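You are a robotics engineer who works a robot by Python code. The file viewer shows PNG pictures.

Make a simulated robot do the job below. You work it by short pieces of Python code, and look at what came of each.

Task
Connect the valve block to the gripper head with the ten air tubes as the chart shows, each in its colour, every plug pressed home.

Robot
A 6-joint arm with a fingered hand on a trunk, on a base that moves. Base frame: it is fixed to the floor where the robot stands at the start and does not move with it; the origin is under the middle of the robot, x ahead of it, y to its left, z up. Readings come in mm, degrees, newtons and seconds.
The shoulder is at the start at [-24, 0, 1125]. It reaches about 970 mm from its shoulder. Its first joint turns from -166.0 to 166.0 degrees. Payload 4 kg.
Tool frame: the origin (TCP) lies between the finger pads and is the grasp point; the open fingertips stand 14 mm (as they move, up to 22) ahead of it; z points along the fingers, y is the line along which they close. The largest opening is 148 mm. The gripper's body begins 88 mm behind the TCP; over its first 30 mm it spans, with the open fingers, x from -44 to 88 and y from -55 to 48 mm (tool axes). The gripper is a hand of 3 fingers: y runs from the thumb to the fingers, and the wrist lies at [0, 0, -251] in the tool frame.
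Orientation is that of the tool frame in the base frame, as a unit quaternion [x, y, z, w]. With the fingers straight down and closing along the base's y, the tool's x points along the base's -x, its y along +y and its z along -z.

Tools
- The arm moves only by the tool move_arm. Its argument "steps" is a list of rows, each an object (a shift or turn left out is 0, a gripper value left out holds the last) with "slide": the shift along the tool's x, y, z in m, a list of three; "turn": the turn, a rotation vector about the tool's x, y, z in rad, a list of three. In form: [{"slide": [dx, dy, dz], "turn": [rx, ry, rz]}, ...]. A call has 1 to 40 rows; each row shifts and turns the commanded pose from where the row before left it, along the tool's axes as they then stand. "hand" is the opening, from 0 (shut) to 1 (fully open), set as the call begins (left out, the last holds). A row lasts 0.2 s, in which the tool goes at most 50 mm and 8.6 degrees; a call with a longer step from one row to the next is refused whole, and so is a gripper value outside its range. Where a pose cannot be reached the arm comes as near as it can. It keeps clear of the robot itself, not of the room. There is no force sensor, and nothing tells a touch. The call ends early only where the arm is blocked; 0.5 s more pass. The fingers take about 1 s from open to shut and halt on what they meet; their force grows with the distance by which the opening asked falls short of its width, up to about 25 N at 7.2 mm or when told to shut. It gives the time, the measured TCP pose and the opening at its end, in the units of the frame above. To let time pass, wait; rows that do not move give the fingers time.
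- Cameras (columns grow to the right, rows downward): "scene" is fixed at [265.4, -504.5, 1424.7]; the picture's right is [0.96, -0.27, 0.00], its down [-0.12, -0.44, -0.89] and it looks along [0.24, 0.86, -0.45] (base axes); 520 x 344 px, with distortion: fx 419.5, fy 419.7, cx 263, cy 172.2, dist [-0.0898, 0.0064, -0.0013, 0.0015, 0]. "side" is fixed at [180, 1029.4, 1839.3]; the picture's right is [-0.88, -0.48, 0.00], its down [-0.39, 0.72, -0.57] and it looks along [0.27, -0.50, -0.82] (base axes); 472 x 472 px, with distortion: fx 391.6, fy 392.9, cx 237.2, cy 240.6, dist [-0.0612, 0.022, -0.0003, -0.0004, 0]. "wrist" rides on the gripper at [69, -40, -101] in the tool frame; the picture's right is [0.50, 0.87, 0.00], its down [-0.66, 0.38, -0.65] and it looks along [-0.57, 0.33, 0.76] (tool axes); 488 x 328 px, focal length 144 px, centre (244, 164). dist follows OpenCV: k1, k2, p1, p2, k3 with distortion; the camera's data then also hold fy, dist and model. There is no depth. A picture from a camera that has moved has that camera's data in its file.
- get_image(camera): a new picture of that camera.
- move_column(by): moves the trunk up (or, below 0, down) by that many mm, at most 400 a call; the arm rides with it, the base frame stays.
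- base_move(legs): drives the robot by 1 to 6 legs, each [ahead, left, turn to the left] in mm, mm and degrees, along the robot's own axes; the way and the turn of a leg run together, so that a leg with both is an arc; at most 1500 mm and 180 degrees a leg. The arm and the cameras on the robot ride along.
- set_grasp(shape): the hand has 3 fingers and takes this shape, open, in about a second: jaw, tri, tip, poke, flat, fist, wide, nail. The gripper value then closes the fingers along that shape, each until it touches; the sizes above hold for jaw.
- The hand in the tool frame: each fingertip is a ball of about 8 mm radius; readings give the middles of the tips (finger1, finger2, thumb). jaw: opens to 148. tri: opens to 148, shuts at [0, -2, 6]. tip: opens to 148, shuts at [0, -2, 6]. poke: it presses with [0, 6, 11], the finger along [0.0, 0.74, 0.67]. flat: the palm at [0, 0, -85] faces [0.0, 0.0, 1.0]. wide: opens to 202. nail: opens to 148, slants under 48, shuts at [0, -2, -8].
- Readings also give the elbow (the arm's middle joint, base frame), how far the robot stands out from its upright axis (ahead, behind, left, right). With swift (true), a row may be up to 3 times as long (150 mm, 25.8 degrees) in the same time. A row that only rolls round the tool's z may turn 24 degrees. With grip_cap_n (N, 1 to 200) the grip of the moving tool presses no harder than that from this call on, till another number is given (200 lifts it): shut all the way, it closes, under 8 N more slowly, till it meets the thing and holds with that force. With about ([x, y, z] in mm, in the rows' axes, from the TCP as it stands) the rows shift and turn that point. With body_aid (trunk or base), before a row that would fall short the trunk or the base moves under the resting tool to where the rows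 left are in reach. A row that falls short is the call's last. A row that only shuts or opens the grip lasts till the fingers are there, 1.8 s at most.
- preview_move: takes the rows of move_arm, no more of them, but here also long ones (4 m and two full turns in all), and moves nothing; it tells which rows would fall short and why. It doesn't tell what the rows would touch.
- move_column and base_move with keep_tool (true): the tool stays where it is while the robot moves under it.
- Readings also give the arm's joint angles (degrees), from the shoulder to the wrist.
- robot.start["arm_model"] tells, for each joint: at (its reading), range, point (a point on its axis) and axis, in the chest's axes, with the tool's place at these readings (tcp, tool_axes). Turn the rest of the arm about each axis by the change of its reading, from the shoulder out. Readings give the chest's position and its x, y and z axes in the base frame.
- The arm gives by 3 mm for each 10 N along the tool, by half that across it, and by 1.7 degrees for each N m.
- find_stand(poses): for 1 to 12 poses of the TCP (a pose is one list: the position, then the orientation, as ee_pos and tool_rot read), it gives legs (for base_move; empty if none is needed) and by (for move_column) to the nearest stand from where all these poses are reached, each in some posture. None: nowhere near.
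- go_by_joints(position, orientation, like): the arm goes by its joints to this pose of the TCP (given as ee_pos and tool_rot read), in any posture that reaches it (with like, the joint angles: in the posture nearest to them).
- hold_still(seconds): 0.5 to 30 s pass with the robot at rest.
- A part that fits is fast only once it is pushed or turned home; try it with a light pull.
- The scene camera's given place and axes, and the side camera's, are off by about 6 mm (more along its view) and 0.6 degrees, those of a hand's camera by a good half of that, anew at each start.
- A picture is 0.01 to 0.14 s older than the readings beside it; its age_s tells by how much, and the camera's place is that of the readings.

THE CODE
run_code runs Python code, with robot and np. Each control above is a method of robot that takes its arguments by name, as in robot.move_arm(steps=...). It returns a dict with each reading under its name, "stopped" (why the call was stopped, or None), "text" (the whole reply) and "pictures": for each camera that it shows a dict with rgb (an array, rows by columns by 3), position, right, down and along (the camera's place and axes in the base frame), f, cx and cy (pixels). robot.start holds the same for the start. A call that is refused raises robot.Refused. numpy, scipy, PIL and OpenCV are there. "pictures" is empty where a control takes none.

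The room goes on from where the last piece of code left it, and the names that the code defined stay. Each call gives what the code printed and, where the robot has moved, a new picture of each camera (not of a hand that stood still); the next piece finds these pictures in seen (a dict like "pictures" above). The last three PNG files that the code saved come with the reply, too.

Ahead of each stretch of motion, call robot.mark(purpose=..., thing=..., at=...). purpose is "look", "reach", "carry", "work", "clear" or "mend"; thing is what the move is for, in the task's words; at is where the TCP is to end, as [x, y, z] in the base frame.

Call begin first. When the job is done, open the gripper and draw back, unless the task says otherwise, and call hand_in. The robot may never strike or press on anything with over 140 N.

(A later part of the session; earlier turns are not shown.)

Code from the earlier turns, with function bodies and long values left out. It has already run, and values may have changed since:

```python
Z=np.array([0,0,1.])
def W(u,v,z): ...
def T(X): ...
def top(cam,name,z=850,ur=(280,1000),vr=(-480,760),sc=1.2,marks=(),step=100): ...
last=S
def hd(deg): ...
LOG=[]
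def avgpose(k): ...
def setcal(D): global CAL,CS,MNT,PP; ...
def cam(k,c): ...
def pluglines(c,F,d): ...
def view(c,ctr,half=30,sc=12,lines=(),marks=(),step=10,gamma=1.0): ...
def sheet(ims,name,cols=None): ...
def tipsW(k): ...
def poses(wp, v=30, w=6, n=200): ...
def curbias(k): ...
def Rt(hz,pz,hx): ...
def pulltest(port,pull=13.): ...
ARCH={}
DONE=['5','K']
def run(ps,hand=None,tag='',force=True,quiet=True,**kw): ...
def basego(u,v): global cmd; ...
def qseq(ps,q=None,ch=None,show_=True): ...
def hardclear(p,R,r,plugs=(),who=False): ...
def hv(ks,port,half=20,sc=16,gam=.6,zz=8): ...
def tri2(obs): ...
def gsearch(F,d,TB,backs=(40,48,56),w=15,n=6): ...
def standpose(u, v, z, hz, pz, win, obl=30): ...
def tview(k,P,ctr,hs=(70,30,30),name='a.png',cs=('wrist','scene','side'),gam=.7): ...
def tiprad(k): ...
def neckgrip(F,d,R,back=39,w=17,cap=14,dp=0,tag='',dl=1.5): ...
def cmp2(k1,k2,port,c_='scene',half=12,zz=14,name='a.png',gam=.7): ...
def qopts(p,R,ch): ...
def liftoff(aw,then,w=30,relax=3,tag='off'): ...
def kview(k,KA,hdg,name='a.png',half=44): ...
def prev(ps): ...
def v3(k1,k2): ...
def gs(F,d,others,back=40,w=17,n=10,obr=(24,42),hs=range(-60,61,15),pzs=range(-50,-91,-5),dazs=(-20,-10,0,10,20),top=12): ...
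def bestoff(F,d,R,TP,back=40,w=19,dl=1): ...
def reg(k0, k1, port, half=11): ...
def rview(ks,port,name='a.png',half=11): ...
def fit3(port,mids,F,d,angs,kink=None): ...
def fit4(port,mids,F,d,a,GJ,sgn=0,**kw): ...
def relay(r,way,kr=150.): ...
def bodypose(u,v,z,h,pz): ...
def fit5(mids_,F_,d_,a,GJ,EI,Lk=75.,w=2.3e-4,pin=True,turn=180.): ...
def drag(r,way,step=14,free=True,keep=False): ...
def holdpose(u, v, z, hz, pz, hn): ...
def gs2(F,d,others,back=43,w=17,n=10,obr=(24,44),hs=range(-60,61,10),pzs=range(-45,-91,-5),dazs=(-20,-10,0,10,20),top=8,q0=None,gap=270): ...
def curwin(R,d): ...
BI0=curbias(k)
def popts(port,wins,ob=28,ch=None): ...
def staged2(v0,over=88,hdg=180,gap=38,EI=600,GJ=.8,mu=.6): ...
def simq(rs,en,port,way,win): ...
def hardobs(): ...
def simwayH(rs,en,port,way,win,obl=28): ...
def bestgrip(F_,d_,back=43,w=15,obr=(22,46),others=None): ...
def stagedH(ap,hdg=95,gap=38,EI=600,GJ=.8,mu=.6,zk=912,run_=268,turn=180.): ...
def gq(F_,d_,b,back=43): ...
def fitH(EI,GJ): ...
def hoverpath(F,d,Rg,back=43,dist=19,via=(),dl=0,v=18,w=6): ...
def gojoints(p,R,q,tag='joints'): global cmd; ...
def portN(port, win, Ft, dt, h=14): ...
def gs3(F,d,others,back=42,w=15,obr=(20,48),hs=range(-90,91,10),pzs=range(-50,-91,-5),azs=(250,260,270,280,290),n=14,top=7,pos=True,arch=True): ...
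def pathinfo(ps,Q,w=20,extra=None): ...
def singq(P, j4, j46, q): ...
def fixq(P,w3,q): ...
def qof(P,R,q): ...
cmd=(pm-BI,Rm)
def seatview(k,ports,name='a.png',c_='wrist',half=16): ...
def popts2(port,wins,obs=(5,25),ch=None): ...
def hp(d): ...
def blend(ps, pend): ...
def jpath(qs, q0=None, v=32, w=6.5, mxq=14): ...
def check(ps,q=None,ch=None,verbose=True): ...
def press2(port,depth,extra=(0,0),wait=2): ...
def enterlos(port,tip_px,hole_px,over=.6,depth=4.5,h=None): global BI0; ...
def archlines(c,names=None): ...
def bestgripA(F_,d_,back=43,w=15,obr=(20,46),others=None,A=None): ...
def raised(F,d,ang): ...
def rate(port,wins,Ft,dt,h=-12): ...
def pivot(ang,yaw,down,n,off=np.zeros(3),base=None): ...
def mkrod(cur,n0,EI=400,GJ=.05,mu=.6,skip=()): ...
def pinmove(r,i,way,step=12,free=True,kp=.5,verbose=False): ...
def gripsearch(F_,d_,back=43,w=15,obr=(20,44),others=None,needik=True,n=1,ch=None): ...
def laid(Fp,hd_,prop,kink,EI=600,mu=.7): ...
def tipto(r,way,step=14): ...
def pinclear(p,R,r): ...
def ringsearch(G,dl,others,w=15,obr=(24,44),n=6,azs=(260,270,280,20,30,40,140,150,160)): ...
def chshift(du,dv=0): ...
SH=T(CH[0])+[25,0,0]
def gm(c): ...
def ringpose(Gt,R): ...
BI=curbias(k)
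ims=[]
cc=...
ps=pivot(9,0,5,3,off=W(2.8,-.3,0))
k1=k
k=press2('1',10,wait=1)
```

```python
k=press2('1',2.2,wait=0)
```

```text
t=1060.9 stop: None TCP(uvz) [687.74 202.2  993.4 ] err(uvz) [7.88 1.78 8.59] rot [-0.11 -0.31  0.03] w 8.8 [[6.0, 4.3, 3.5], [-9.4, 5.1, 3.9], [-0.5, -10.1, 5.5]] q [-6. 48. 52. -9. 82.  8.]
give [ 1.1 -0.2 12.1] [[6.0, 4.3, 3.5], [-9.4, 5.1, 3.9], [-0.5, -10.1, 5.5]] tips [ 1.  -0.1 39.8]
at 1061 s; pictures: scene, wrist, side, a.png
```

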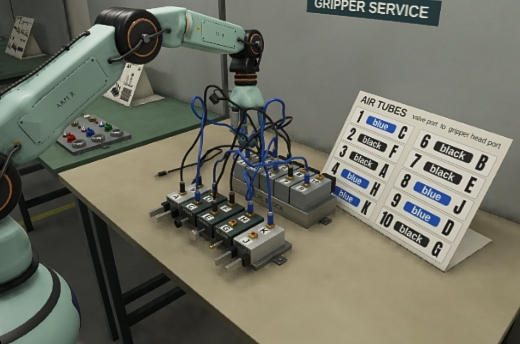

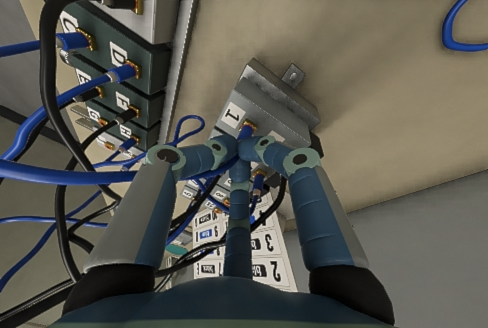

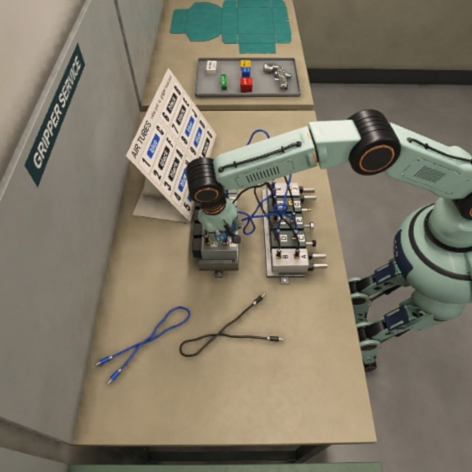

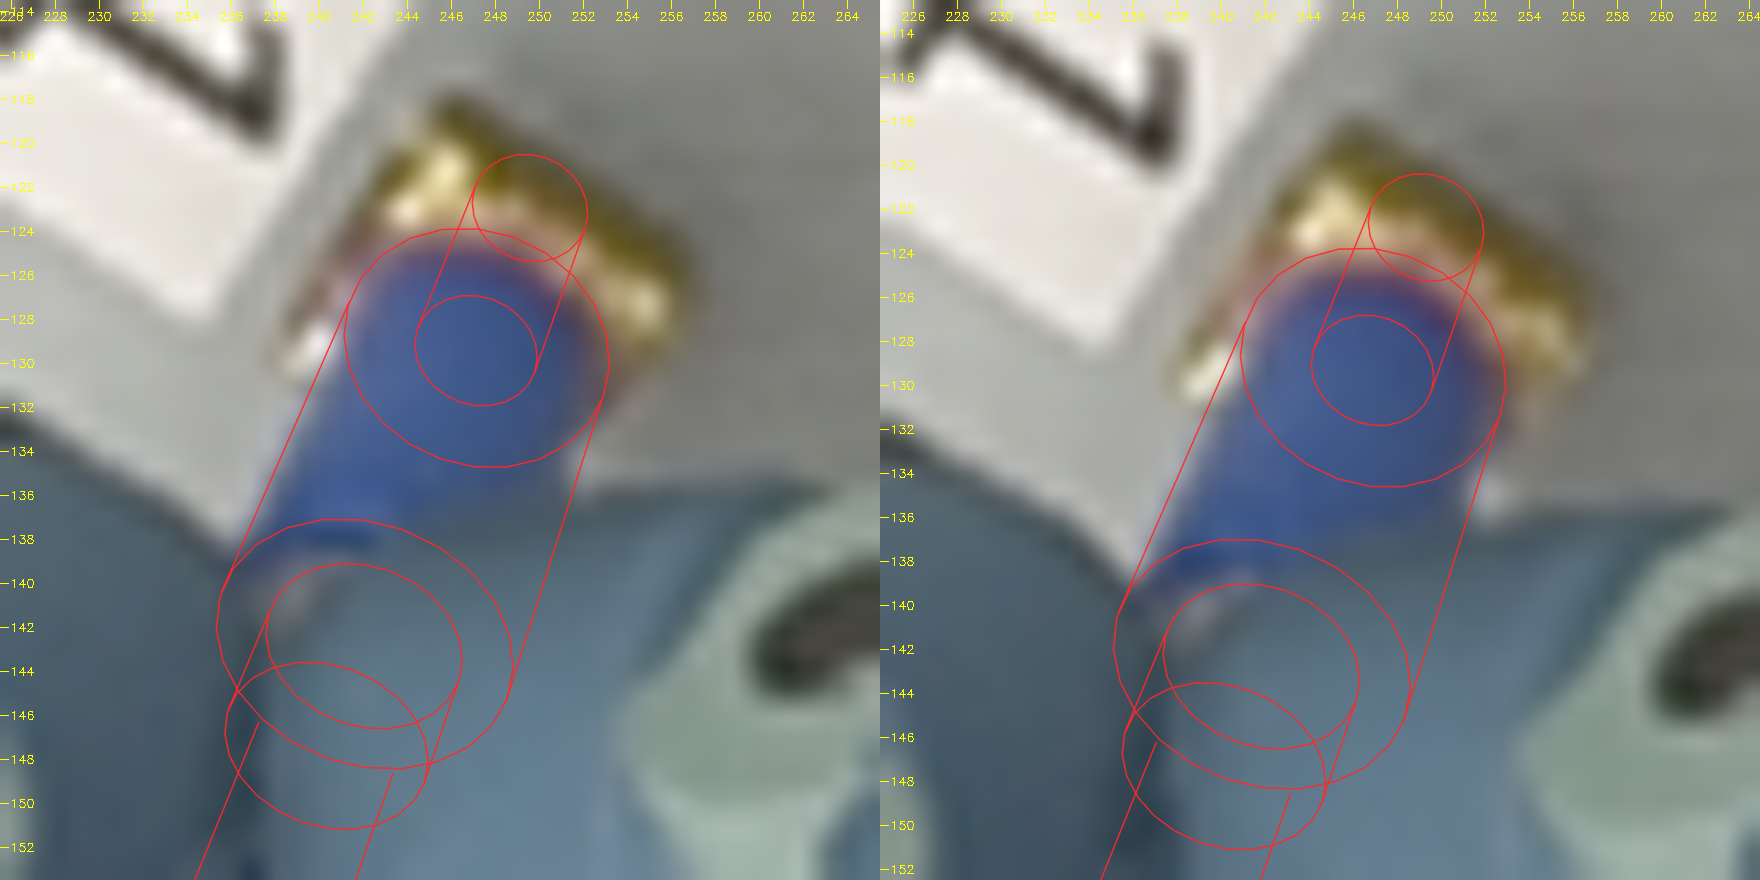

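```python
k1=k; k=pulltest('1',16.5); print((T(tipsW(k).mean(0))-T(PP['1'])).round(1)); hv([k1,k],'1',sc=22)
```

```text
t=1062.2 stop: None TCP(uvz) [686.63 201.45 997.8 ] err(uvz) [ 6.77  1.03 -3.51] rot [-0.23  0.15  0.16] w 7.7 [[5.9, 3.9, 4.0], [-8.8, 4.7, 4.7], [-0.5, -10.1, 5.5]] q [-6. 48. 52. -9. 83.  8.]
pull give [ 0.2 -0.3  0.7]
[-0.2 -0.2 44.5]
at 1062 s; pictures: scene, wrist, side, a.png
```

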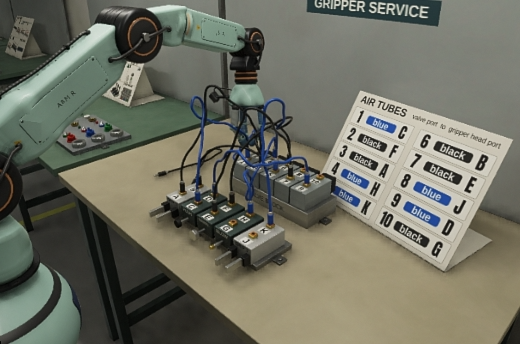

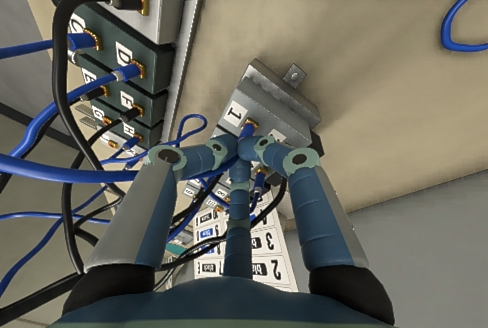

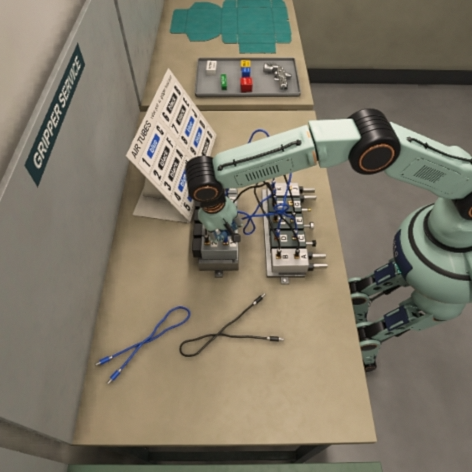

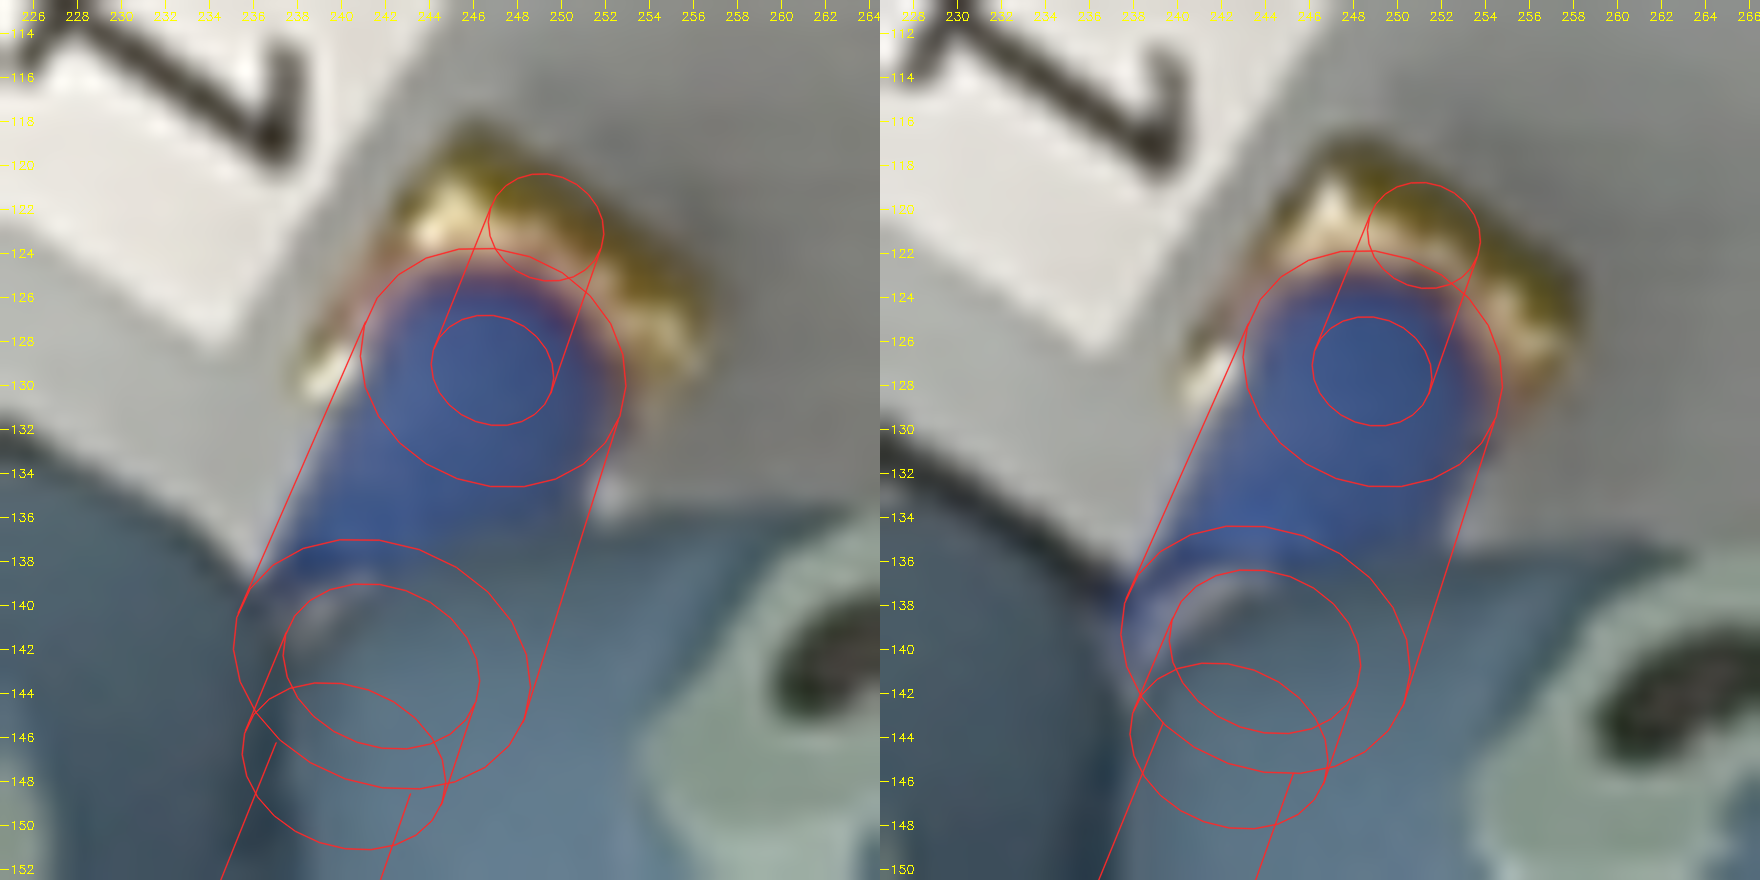

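```python
k1=k; k=pulltest('1',4.5); print((T(tipsW(k).mean(0))-T(PP['1'])).round(1)); hv([k1,k],'1',sc=22)
```

```text
t=1063.5 stop: None TCP(uvz) [ 687.25  202.36 1000.2 ] err(uvz) [ 7.39  1.94 -5.61] rot [-0.03  0.27  0.14] w 6.1 [[5.5, 2.9, 4.3], [-8.8, 4.7, 4.7], [-0.4, -10.4, 6.0]] q [-6. 48. 51. -9. 84.  8.]
pull give [ 0.8 -0.1 -1.8]
[-0.2 -0.  46.4]
at 1063 s; pictures: scene, wrist, side, a.png
```

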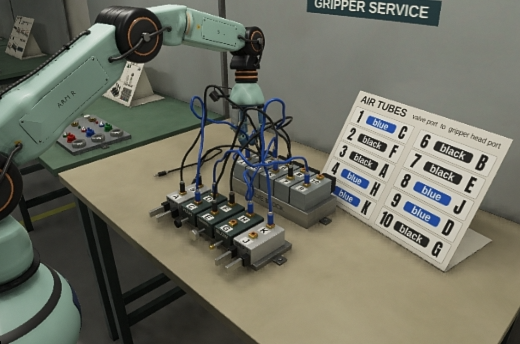

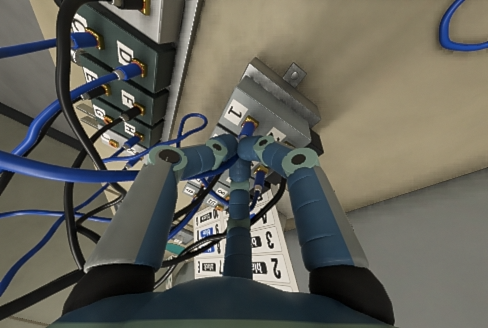

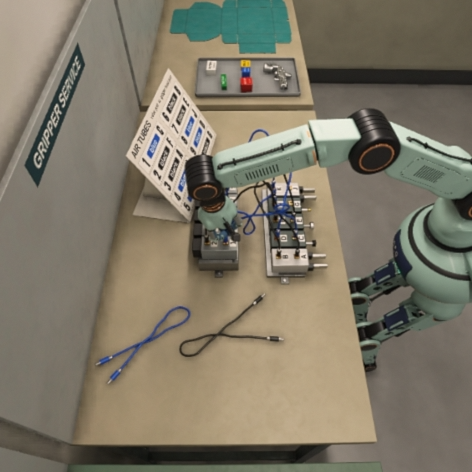

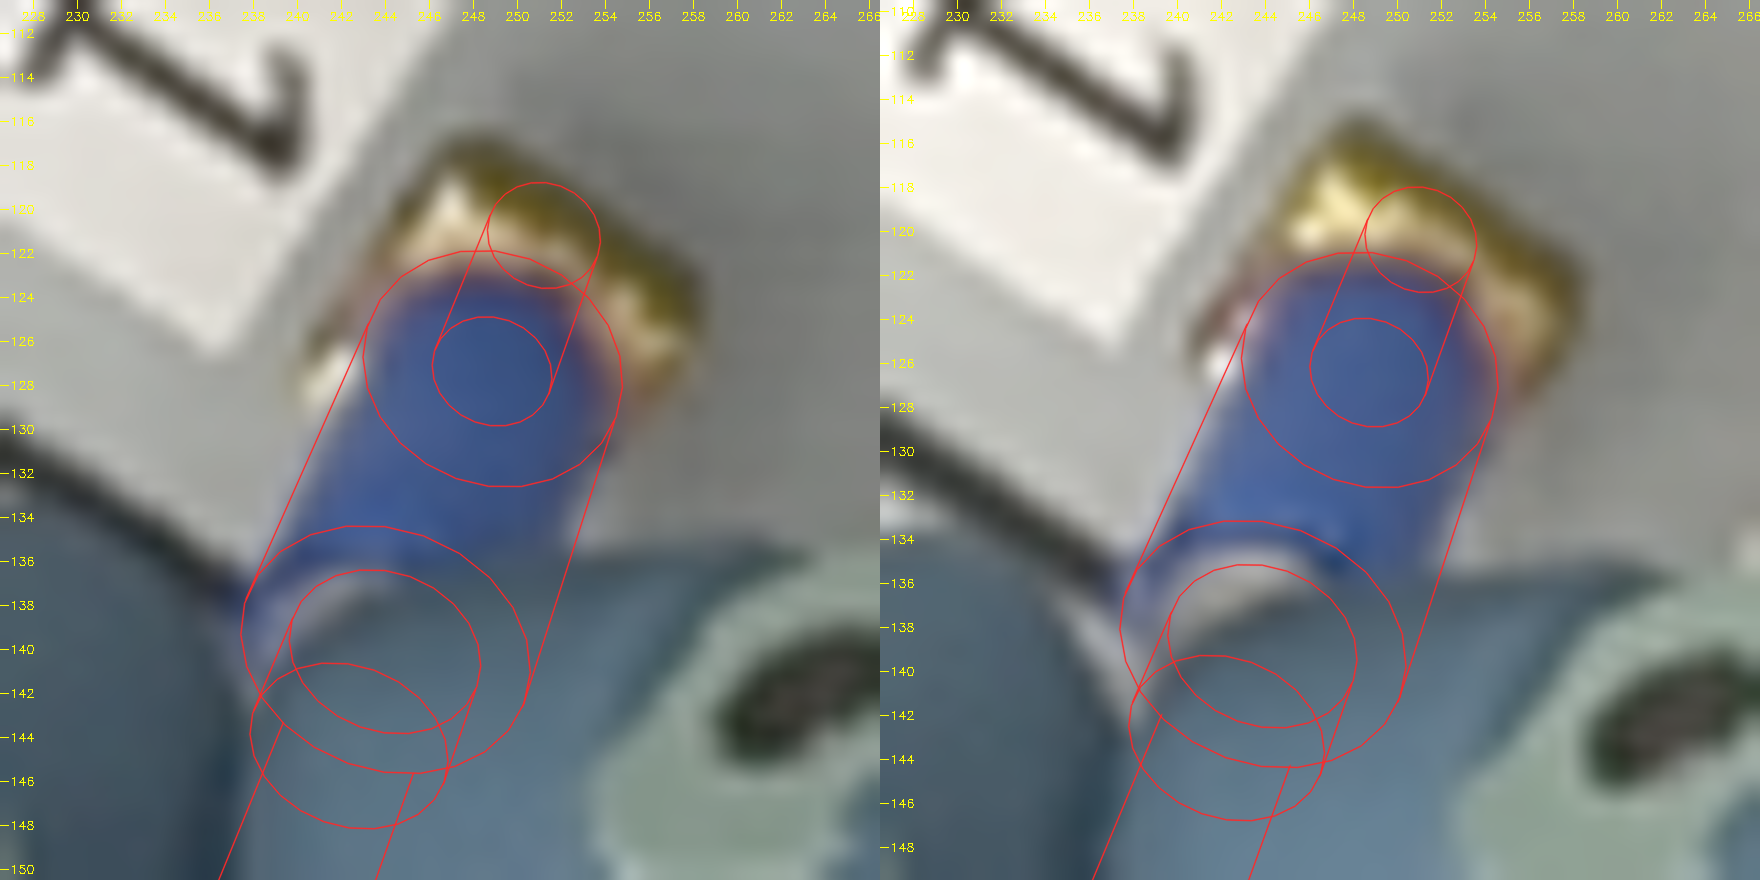

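```python
DONE.append('1')
top(cam(k,'side'),'a.png',z=853,ur=(420,1080),vr=(220,680),sc=2.6,step=50)
```

```text
at 1063 s; pictures: a.png
```

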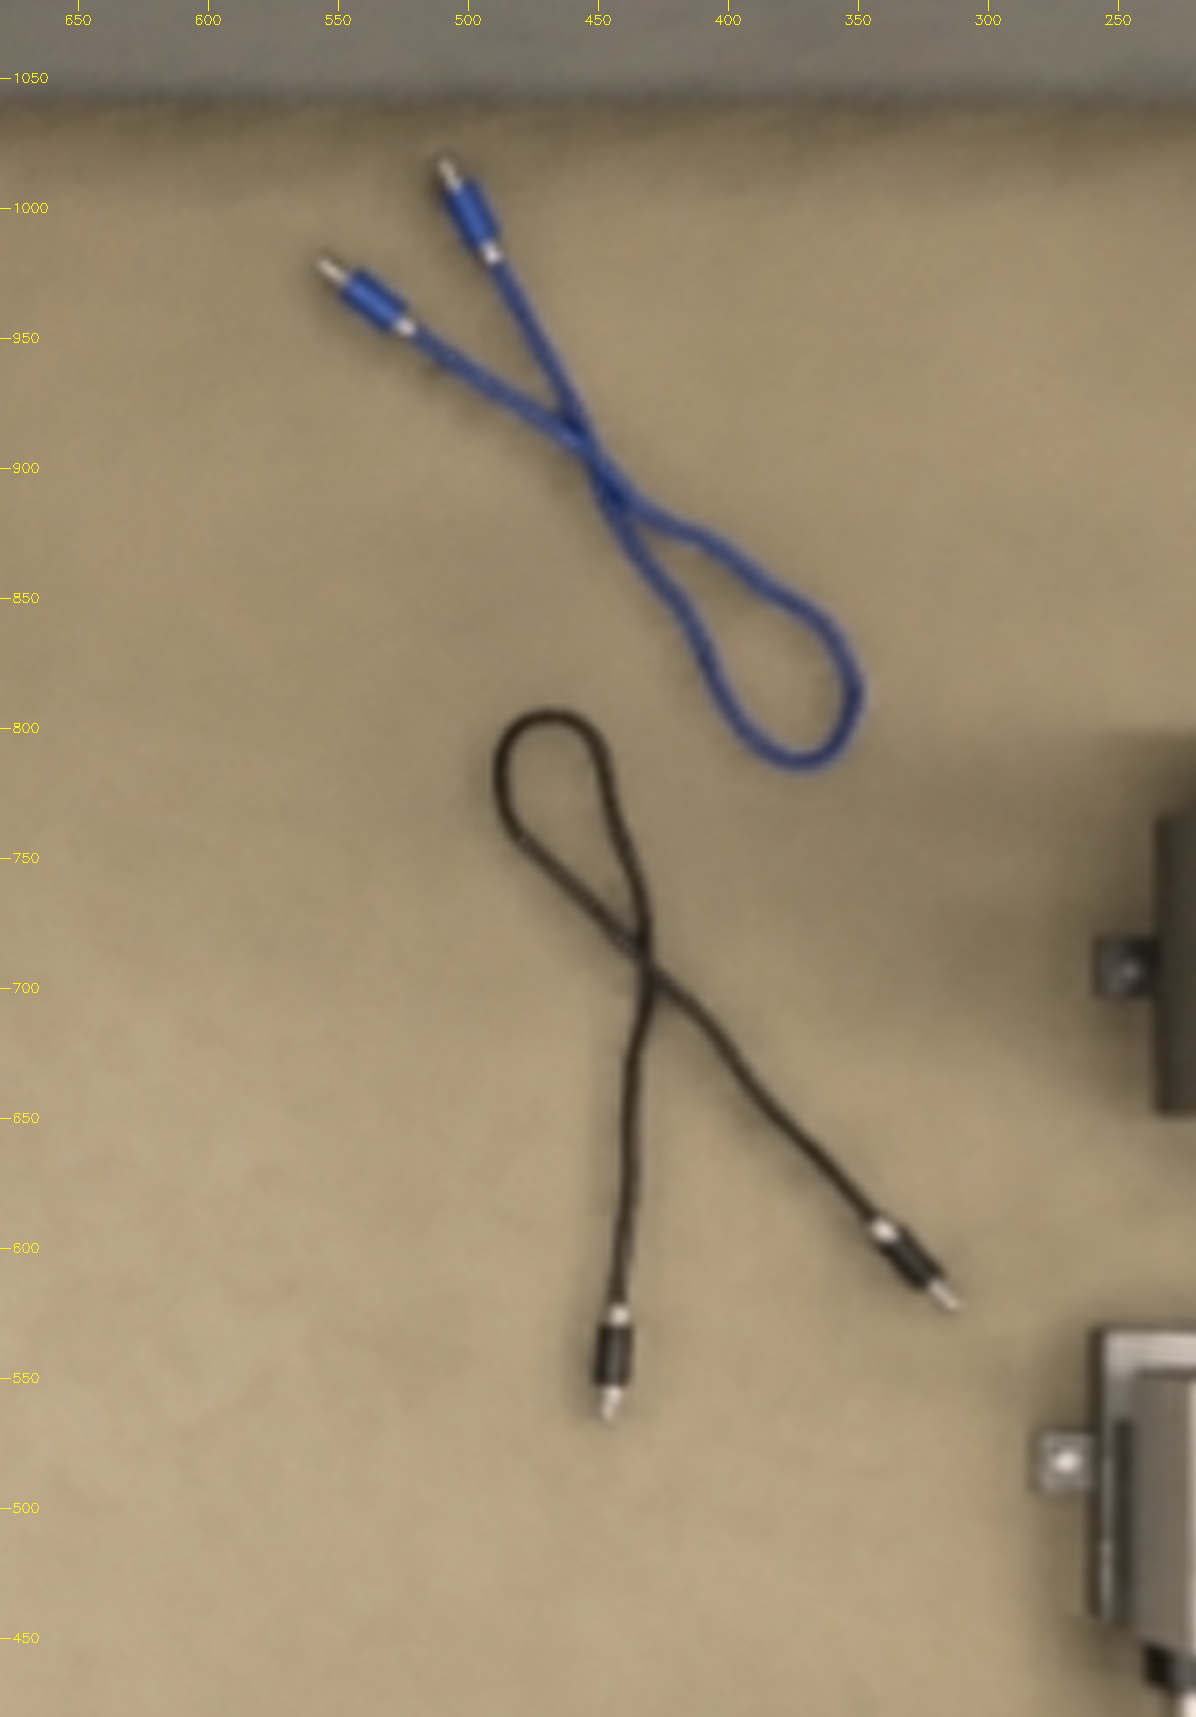

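```python
print(len(LOG), LOG[-1].keys())
def lginfo(i):
    L=LOG[i]
    try:
        p,R=avgpose(i); z=T(R[:,2]); x=T(R[:,0])
        return '%d %s %s hz%.0f pz%.0f'%(i,L.get('tag'),T(p).round().astype(int).tolist(),np.degrees(np.arctan2(z[1],z[0]))%360,np.degrees(np.arcsin(z[2])))
    except Exception as e: return '%d %s ?'%(i,L.get('tag'))
print(' | '.join(lginfo(i) for i in range(len(LOG)-235,len(LOG))))
```

```text
311 jaw [363, -167, 935] hz171 pz-60 | 312 hoverNeck9 [303, -151, 863] hz171 pz-58 | 313 ontoNeck9 [298, -149, 850] hz170 pz-58 | 314 shutNeck9 [298, -149, 848] hz171 pz-58 | 315 stroke9a [311, -156, 856] hz171 pz-58 | 316 up9 [314, -151, 883] hz163 pz-63 | 317 hoverNeck9b [301, -101, 863] hz146 pz-69 | 318 ontoNeck9b [299, -103, 847] hz146 pz-69 | 319 shutNeck9b [300, -104, 849] hz146 pz-69 | 320 carry9a [368, -160, 1017] hz223 pz-86 | 321 carry9b [643, -124, 1163] hz234 pz-51 | 322 to9 [691, -1, 1024] hz226 pz-48 | 323 align9 [691, 0, 1015] hz227 pz-43 | 324 in9 [691, 0, 1008] hz227 pz-43 | 325 rim9 [689, -2, 1006] hz227 pz-43 | 326 rim9b [687, -1, 1011] hz226 pz-43 | 327 in9b [687, -2, 1004] hz226 pz-43 | 328 push9 [693, -1, 998] hz227 pz-42 | 329 push9b [693, 0, 990] hz227 pz-43 | 330 push9c [693, 1, 989] hz227 pz-42 | 331 pull9 [694, 0, 997] hz227 pz-43 | 332 open9 [694, -1, 995] hz227 pz-43 | 333 off9 [571, -175, 1100] hz221 pz-80 | 334 nail ? | 335 hoverD [380, -195, 871] hz220 pz-90 | 336 downN [384, -193, 848] hz229 pz-90 | 337 shutN [385, -194, 848] hz250 pz-90 | 338 liftN [384, -193, 863] hz233 pz-90 | 339 relayD [594, -167, 872] hz102 pz-48 | 340 relayD2 [332, 34, 1063] hz228 pz-70 | 341 relayD3 [372, 104, 870] hz245 pz-63 | 342 relD [386, 84, 985] hz174 pz-68 | 343 jaw ? | 344 hoverD2 [382, 78, 897] hz103 pz-52 | 345 ontoNeckD [384, 86, 880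] hz103 pz-52 | 346 shutNeckD [384, 86, 881] hz103 pz-52 | 347 ringD [378, 90, 889] hz104 pz-54 | 348 ringD2 [382, 91, 888] hz118 pz-51 | 349 shutNeckD2 [382, 90, 887] hz118 pz-51 | 350 ringD3 [382, 90, 879] hz115 pz-50 | 351 shutNeckD3 [382, 90, 880] hz115 pz-50 | 352 carryD1 [471, 185, 1099] hz286 pz-80 | 353 carryD2 [542, 165, 989] hz249 pz-51 | 354 alignD [540, 167, 975] hz255 pz-53 | 355 inD [540, 164, 970] hz255 pz-53 | 356 pushD [539, 167, 958] hz255 pz-53 | 357 pushD [540, 168, 950] hz256 pz-53 | 358 steepD [538, 161, 966] hz255 pz-70 | 359 shutD [538, 163, 964] hz256 pz-70 | 360 pushD [539, 165, 954] hz256 pz-70 | 361 pushD [539, 165, 954] hz256 pz-70 | 362 pullD [538, 162, 961] hz256 pz-70 | 363 pullD2 [539, 162, 962] hz255 pz-70 | 364 relD2 [553, 330, 1074] hz238 pz-85 | 365 nail ? | 366 hoverK6 [495, 640, 871] hz261 pz-90 | 367 downK6 [489, 640, 850] hz281 pz-90 | 368 shutK6 [489, 641, 851] hz36 pz-90 | 369 liftK6 [477, 599, 1177] hz352 pz-90 | 370 carryK6 [553, 376, 1149] hz75 pz-90 | 371 layK6 [426, 132, 923] hz239 pz-72 | 372 relK6 [490, 288, 1040] hz236 pz-88 | 373 jaw ? | 374 toB1 [503, 319, 984] hz31 pz-84 | 375 hoverB [506, 332, 904] hz31 pz-52 | 376 ontoNeckB [519, 333, 876] hz31 pz-52 | 377 ringB [520, 335, 884] hz35 pz-52 | 378 gripB [525, 340, 902] hz35 pz-52 | 379 liftB [532, 326, 968] hz35 pz-52 | 380 overB [537, 222, 991] hz114 pz-85 | 381 alignB [538, 223, 978] hz127 pz-83 | 382 inB [538, 223, 971] hz127 pz-83 | 383 pushB [539, 222, 958] hz126 pz-83 | 384 pushB2 [540, 223, 955] hz124 pz-83 | 385 pullB [538, 222, 961] hz127 pz-83 | 386 pullB2 [538, 223, 963] hz127 pz-83 | 387 offB [556, 286, 1009] hz127 pz-83 | 388 hover6 [493, 291, 905] hz350 pz-51 | 389 onto6 [502, 283, 885] hz350 pz-51 | 390 onto6b [514, 278, 886] hz350 pz-51 | 391 ring6 [522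, 287, 889] hz352 pz-51 | 392 carry6a [557, 303, 958] hz29 pz-61 | 393 carry6b [751, 255, 1066] hz244 pz-90 | 394 carry6c [740, 98, 1033] hz132 pz-82 | 395 align6 [737, 95, 1023] hz129 pz-81 | 396 in6 [738, 94, 1016] hz128 pz-81 | 397 push6 [736, 95, 1010] hz128 pz-81 | 398 slide6 [737, 94, 1002] hz129 pz-81 | 399 push6b [738, 96, 995] hz128 pz-81 | 400 push6 [739, 96, 994] hz127 pz-81 | 401 pull6 [740, 97, 1001] hz129 pz-81 | 402 pull6b [740, 97, 1002] hz129 pz-81 | 403 off6 [784, 146, 1124] hz202 pz-86 | 404 nail ? | 405 hoverK3 [518, 638, 874] hz265 pz-90 | 406 downK3 [520, 636, 849] hz246 pz-90 | 407 shutK3 [521, 638, 850] hz321 pz-90 | 408 liftK3 [482, 539, 1179] hz242 pz-90 | 409 carryK3 [557, 372, 1152] hz121 pz-90 | 410 layK3 [429, 135, 923] hz239 pz-72 | 411 relK3 [488, 311, 1016] hz30 pz-86 | 412 jaw [488, 311, 1016] hz31 pz-86 | 413 ontoNeckA [520, 332, 881] hz31 pz-52 | 414 edgeA [522, 335, 880] hz31 pz-52 | 415 ringA [523, 338, 884] hz35 pz-52 | 416 overA [486, 222, 994] hz131 pz-83 | 417 alignA [485, 228, 981] hz260 pz-70 | 418 inA [485, 226, 973] hz260 pz-70 | 419 pushA [485, 226, 962] hz260 pz-70 | 420 pressA [486, 227, 955] hz260 pz-70 | 421 pressA2 [486, 227, 954] hz260 pz-70 | 422 pullA [487, 224, 963] hz260 pz-70 | 423 pullA2 [488, 225, 965] hz259 pz-70 | 424 offA [500, 305, 1005] hz260 pz-84 | 425 hover3 [515, 289, 915] hz51 pz-77 | 426 onto3 [517, 286, 895] hz52 pz-77 | 427 ring3 [519, 294, 904] hz54 pz-77 | 428 carry3a [637, 278, 1051] hz240 pz-63 | 429 carry3b [686, 150, 1024] hz250 pz-66 | 430 align3 [686, 151, 1015] hz248 pz-67 | 431 in3 [686, 153, 1009] hz249 pz-67 | 432 in3b [687, 150, 1008] hz249 pz-67 | 433 up3 [686, 151, 1014] hz248 pz-67 | 434 up3b [686, 152, 1023] hz248 pz-67 | 435 align3b [687, 151, 1016] hz257 pz-73 | 436 in3 [685, 147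, 1011] hz257 pz-73 | 437 up3c [684, 148, 1013] hz257 pz-73 | 438 firm3 [686, 148, 1019] hz257 pz-73 | 439 align3 [687, 150, 1015] hz256 pz-73 | 440 in3 [685, 151, 1010] hz254 pz-72 | 441 push3 [687, 149, 1002] hz255 pz-72 | 442 press3 [689, 151, 993] hz255 pz-72 | 443 pull3 [688, 151, 999] hz254 pz-72 | 444 off3 [669, 335, 1029] hz259 pz-86 | 445 nail ? | 446 hover1C [729, 290, 874] hz206 pz-90 | 447 downN [730, 292, 849] hz254 pz-90 | 448 shutN [730, 292, 849] hz336 pz-90 | 449 shift1C [731, 346, 860] hz219 pz-90 | 450 release [731, 346, 855] hz211 pz-90 | 451 hoverK [707, 285, 874] hz59 pz-90 | 452 downN [707, 289, 848] hz33 pz-90 | 453 shutN [708, 289, 850] hz29 pz-90 | 454 liftK [681, 400, 1101] hz10 pz-82 | 455 toStage [461, 346, 1160] hz337 pz-90 | 456 stage1 [431, 149, 1010] hz261 pz-79 | 457 stage2 [438, 89, 927] hz269 pz-76 | 458 release [438, 88, 926] hz269 pz-76 | 459 toplug [438, 347, 990] hz71 pz-84 | 460 jaw ? | 461 hoverneck [467, 302, 916] hz83 pz-74 | 462 downneck [468, 302, 891] hz84 pz-74 | 463 ring [470, 309, 899] hz83 pz-74 | 464 firm [470, 309, 899] hz83 pz-74 | 465 carryC [418, 171, 992] hz226 pz-79 | 466 overC [488, 161, 993] hz290 pz-55 | 467 alignC [484, 164, 981] hz286 pz-54 | 468 inC [484, 165, 973] hz286 pz-54 | 469 pivotC [485, 162, 968] hz292 pz-74 | 470 pushC [484, 161, 962] hz292 pz-74 | 471 pressC [484, 163, 956] hz292 pz-74 | 472 pressC [484, 163, 956] hz293 pz-74 | 473 pullC [484, 162, 963] hz291 pz-74 | 474 pullC [485, 162, 964] hz291 pz-74 | 475 openC [485, 163, 964] hz292 pz-74 | 476 awayC [409, 177, 1026] hz270 pz-76 | 477 base [323, 88, 1026] hz269 pz-76 | 478 base [343, 249, 1026] hz270 pz-76 | 479 hoverleg [392, 120, 919] hz58 pz-43 | 480 downleg [408, 127, 892] hz58 pz-43 | 481 ringleg [408, 127, 892] hz58 pz-43 | 482 swingout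 [375, 103, 897] hz80 pz-43 | 483 offleg [373, 88, 917] hz80 pz-43 | 484 hoverleg [405, 123, 901] hz79 pz-40 | 485 downleg [412, 133, 883] hz79 pz-40 | 486 ringleg [400, 140, 889] hz79 pz-40 | 487 firmleg [396, 141, 893] hz79 pz-40 | 488 carry1a [573, 343, 1069] hz201 pz-80 | 489 carry1b [685, 200, 1045] hz211 pz-73 | 490 align1 [687, 202, 1033] hz225 pz-74 | 491 in1 [687, 201, 1025] hz225 pz-74 | 492 in1b [687, 202, 1022] hz226 pz-74 | 493 slide1 [686, 200, 999] hz225 pz-74 | 494 centre1 [682, 200, 1005] hz225 pz-74 | 495 ring1 [687, 202, 1001] hz225 pz-74 | 496 reopen1 [678, 197, 996] hz226 pz-84 | 497 hoverneck1 [633, 225, 1002] hz318 pz-50 | 498 downneck [639, 212, 980] hz318 pz-50 | 499 ring [644, 216, 985] hz318 pz-50 | 500 backoff [639, 218, 1001] hz318 pz-50 | 501 firm [639, 218, 1001] hz318 pz-50 | 502 over1 [687, 201, 1022] hz229 pz-70 | 503 lock [687, 201, 1022] hz229 pz-70 | 504 align1 [683, 203, 1013] hz227 pz-68 | 505 in1 [685, 203, 1007] hz227 pz-68 | 506 push1 [685, 203, 1001] hz227 pz-68 | 507 piv1 [688, 202, 997] hz227 pz-77 | 508 press1 [688, 202, 993] hz228 pz-77 | 509 press1 [688, 202, 993] hz228 pz-77 | 510 pull1 [687, 202, 998] hz227 pz-77 | 511 pull1 [688, 202, 1000] hz226 pz-77
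at 1063 s; pictures: none, as the robot has not moved
```

```python
for i in (368,370,371,407,409,410,453,455,457):
    p_,R_=avgpose(i); y=T(R_[:,1]); print(i,'thumb hdg %.0f'%(np.degrees(np.arctan2(-y[1],-y[0]))%360),end='; ')
p,R=cmd; y=T(R[:,1]); print('\nnow thumb hdg %.0f'%(np.degrees(np.arctan2(-y[1],-y[0]))%360))
p0=p-Z*2.5
ps=[(p0,R),(p0,R)]
sv=cmd; cmd=(p0,R)
ps+=poses([(p0+hd(62)*20+Z*2,R),(p0+hd(72)*55+Z*14,R),(W(720,350,1030)-BI,Rt(226,-87,108))],v=28,w=5)
cmd=sv
Q=qseq(ps) if False else None
print(len(ps),[int(hardclear(p_+BI,R_,20,DONE)) for p_,R_ in ps]); prev(ps)
```

```text
368 thumb hdg 277; 370 thumb hdg 66; 371 thumb hdg 60; 407 thumb hdg 248; 409 thumb hdg 64; 410 thumb hdg 61; 453 thumb hdg 86; 455 thumb hdg 82; 457 thumb hdg 88; 
now thumb hdg 180
11 [8, 8, 11, 24, 43, 65, 86, 103, 116, 123, 126]
preview: every row is in reach | fingertips at the last pose, as now bent (base frame): [[455.0, 664.0, 1025.0], [467.0, 655.0, 1024.0], [450.0, 650.0, 1024.0]]
at 1063 s; pictures: scene, wrist, side
```

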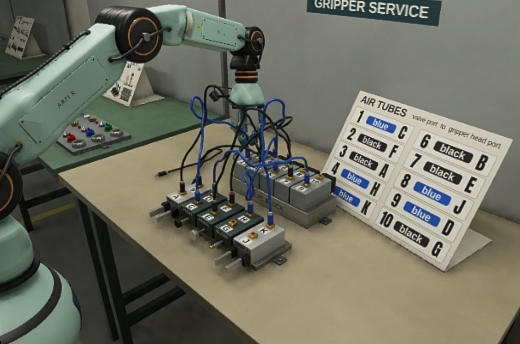

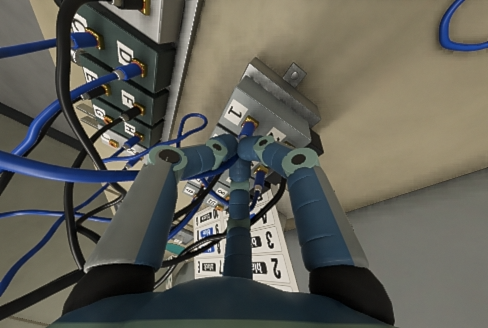

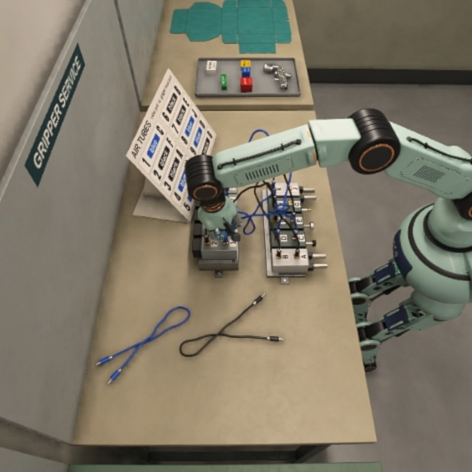

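```python
robot.mark(purpose='clear',thing='let go of the blue tube at port 1',at=[float(x) for x in ps[-1][0]+BI])
k=run(ps,hand=25/148,tag='off1',grip_cap_n=14)
sheet([view(cam(k,'scene'),(255,180),95,5,gamma=.8,step=20),view(cam(k,'side'),(255,205),80,6,gamma=.8,step=20)],'a.png',2)
```

```text
t=1066.2 stop: None TCP(uvz) [ 720.35  349.82 1030.  ] err(uvz) [ 8.07  0.87 -3.46] rot [-0.03 -0.32 -0.  ] w 24.0 [[17.8, 11.8, 6.4], [-18.3, 10.8, 5.2], [-0.3, -19.8, 5.7]] q [-16.  55.  32.  -4.  88.  -1.]
at 1066 s; pictures: scene, wrist, side, a.png
```

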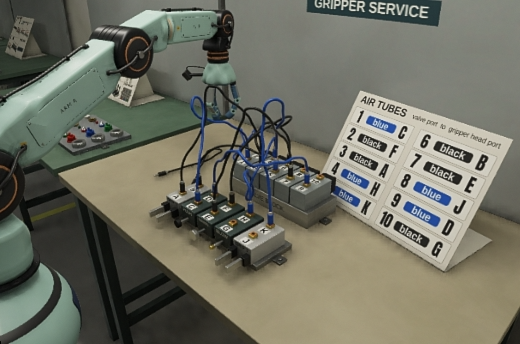

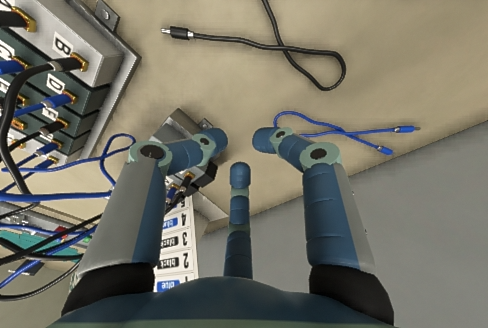

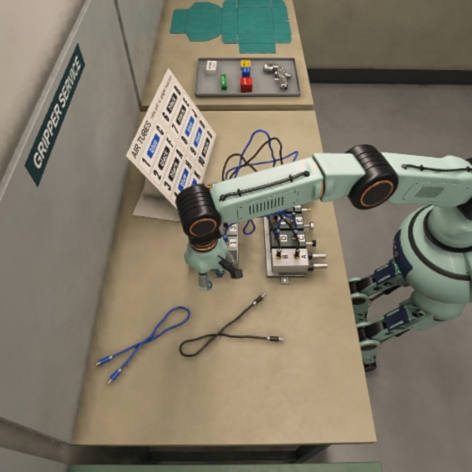

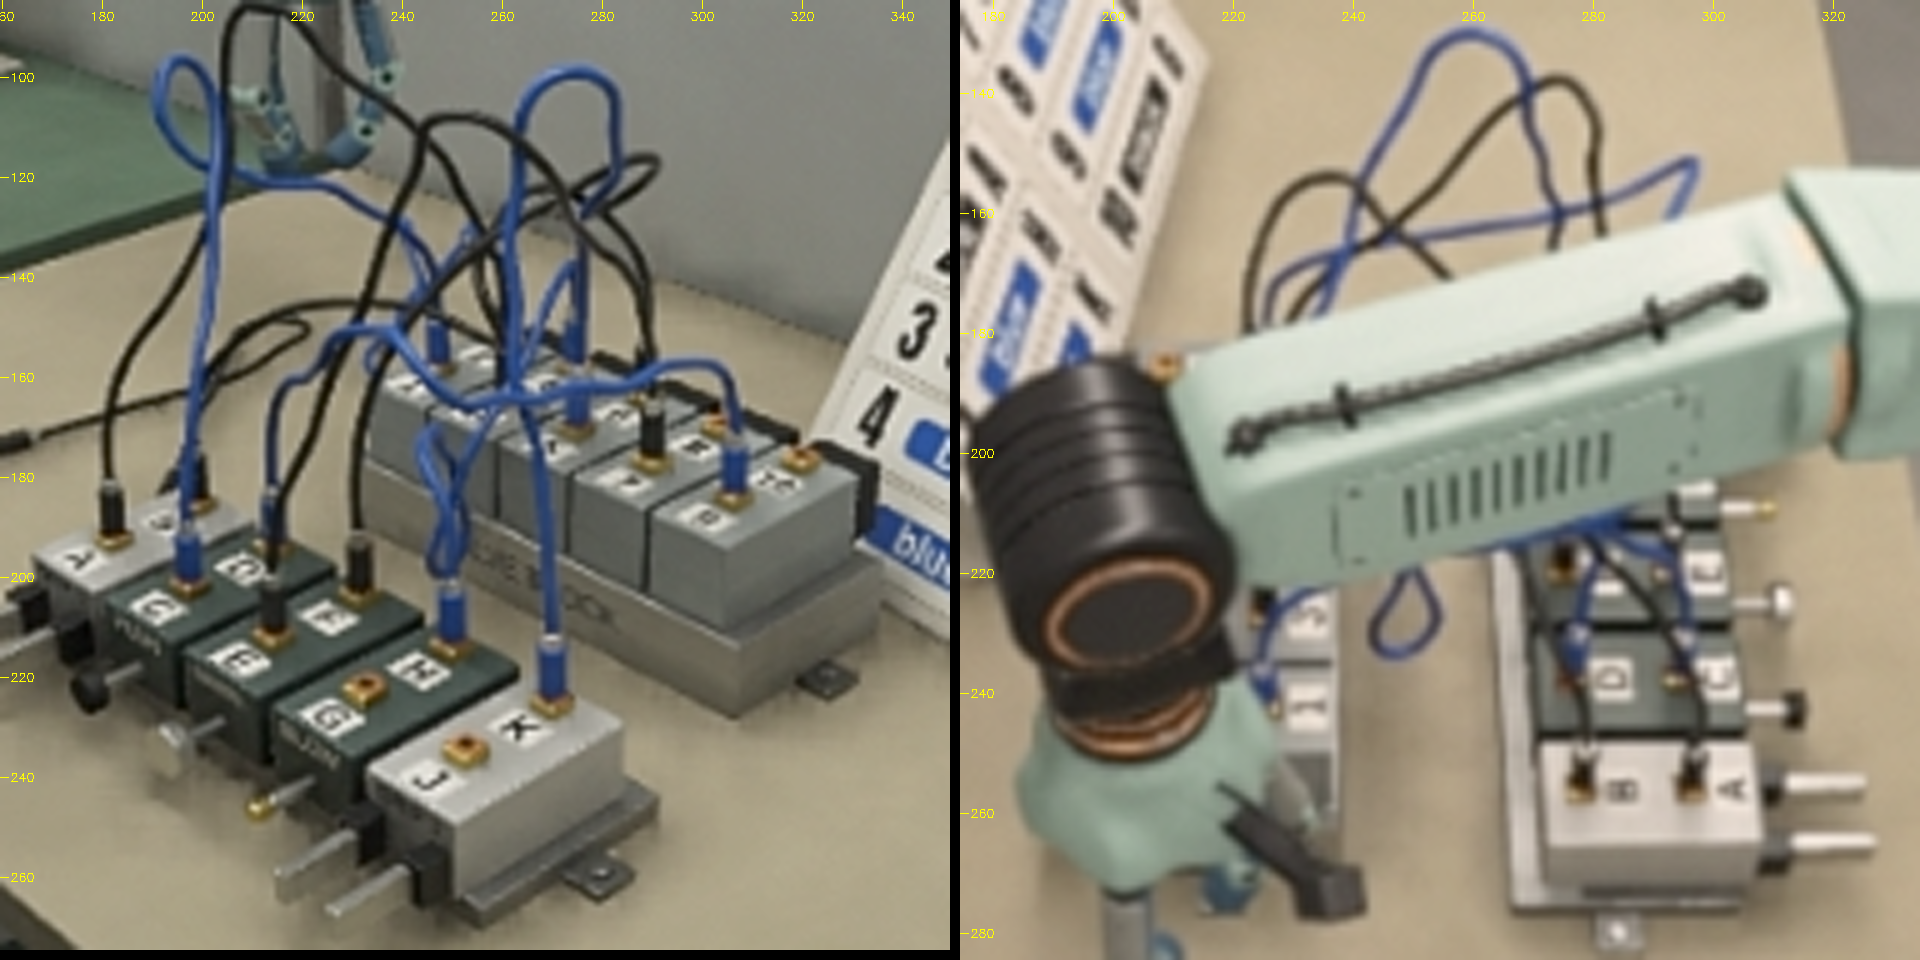

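```python
robot.mark(purpose='reach',thing='black tube for 10-G',at=[float(x) for x in W(790,463,1030)])
k=basego(153,280)
print(SH, T(SH), T(avgpose(k)[0]).round(1), last['robot x, y, heading'])
```

```text
t=1068.2 stop: None TCP(uvz) [ 791.77  459.51 1028.7 ] err(uvz) [ 79.48 110.55  -4.76] rot [-0.09 -0.08 -0.37] w 24.0 [[17.8, 11.8, 6.4], [-18.3, 10.8, 5.2], [-0.3, -19.8, 5.7]] q [-16.  55.  31.  -4.  89.  -1.]
base [154.63 280.86] 29.1 [696.0, 278.0, 364.0, 260.0] [-51.9, 294.1, 1129.6]
[  54.1   166.69 1130.2 ] [ 128.75  118.89 1130.2 ] [ 791.6  458.7 1029.1] [-2.6, 320.6, 29.1]
at 1068 s; pictures: scene, wrist, side
```

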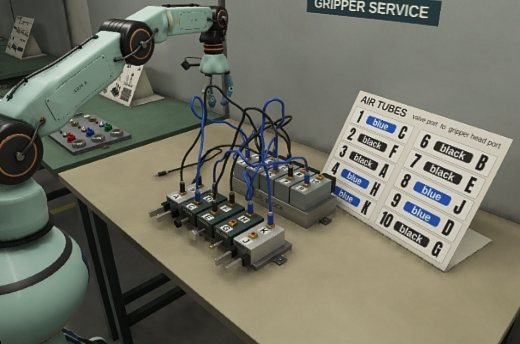

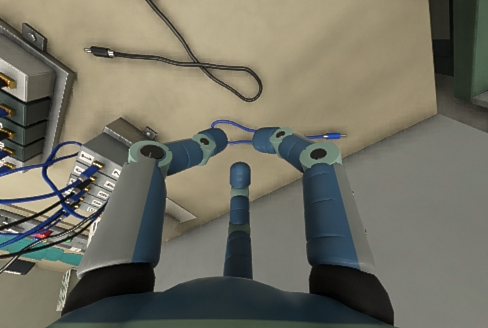

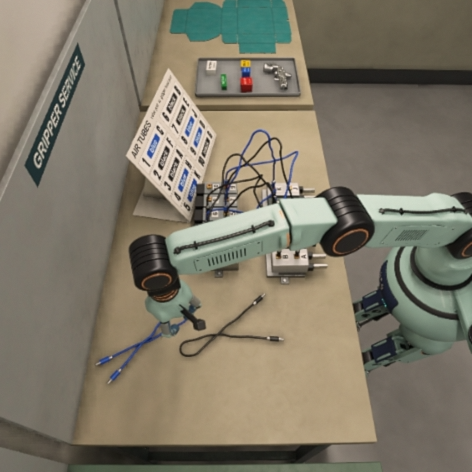

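```python
SH=np.array([124.3,280.5,1130.])
kb=k
top(cam(k,'wrist'),'b.png',z=853.3,ur=(690,850),vr=(380,540),sc=5,step=20)
ims=[]
for c_,ctr,half,s in (('scene',(245,150),75,6),('side',(255,175),50,9)):
    cc=cam(k,c_); ims.append(view(cc,ctr,half,s,[cc.proj(A) for A in ARCH.values()],gamma=.8,step=10))
sheet(ims,'a.png',2)
for n_,A in ARCH.items(): print(n_,T(A[::12]).round().astype(int).tolist())
```

```text
5K [[538, -32, 914], [539, -30, 974], [542, -14, 1031], [551, 7, 1087], [563, 19, 1145], [596, 30, 1183], [632, 39, 1135], [652, 63, 1087], [679, 90, 1040], [686, 96, 982]]
4H [[538, 32, 914], [540, 38, 973], [560, 76, 1011], [605, 111, 1000], [629, 141, 955], [600, 123, 939], [611, 115, 997], [662, 118, 1026], [717, 140, 1024], [738, 148, 971]]
2F [[538, 96, 914], [540, 97, 974], [553, 96, 1032], [583, 80, 1082], [622, 55, 1120], [670, 62, 1117], [681, 108, 1080], [707, 156, 1058], [733, 195, 1024], [738, 200, 963]]
7E [[486, 96, 914], [493, 95, 973], [511, 84, 1029], [527, 70, 1085], [541, 56, 1144], [577, 33, 1156], [621, 40, 1116], [660, 50, 1070], [683, 47, 1015], [686, 44, 955]]
9D [[686, -8, 949], [682, -5, 1008], [628, -10, 1032], [569, -10, 1041], [511, -18, 1053], [485, 0, 1086], [503, 54, 1068], [516, 100, 1033], [532, 145, 996], [538, 160, 938]]
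6B [[738, 96, 949], [737, 103, 1008], [720, 113, 1065], [670, 100, 1090], [614, 78, 1090], [600, 71, 1053], [599, 128, 1042], [573, 180, 1028], [545, 213, 987], [538, 224, 929]]
3A [[486, 224, 914], [488, 223, 974], [504, 210, 1029], [531, 201, 1082], [547, 207, 1139], [569, 176, 1168], [596, 154, 1124], [638, 147, 1081], [673, 148, 1033], [686, 148, 975]]
at 1068 s; pictures: b.png, a.png
```

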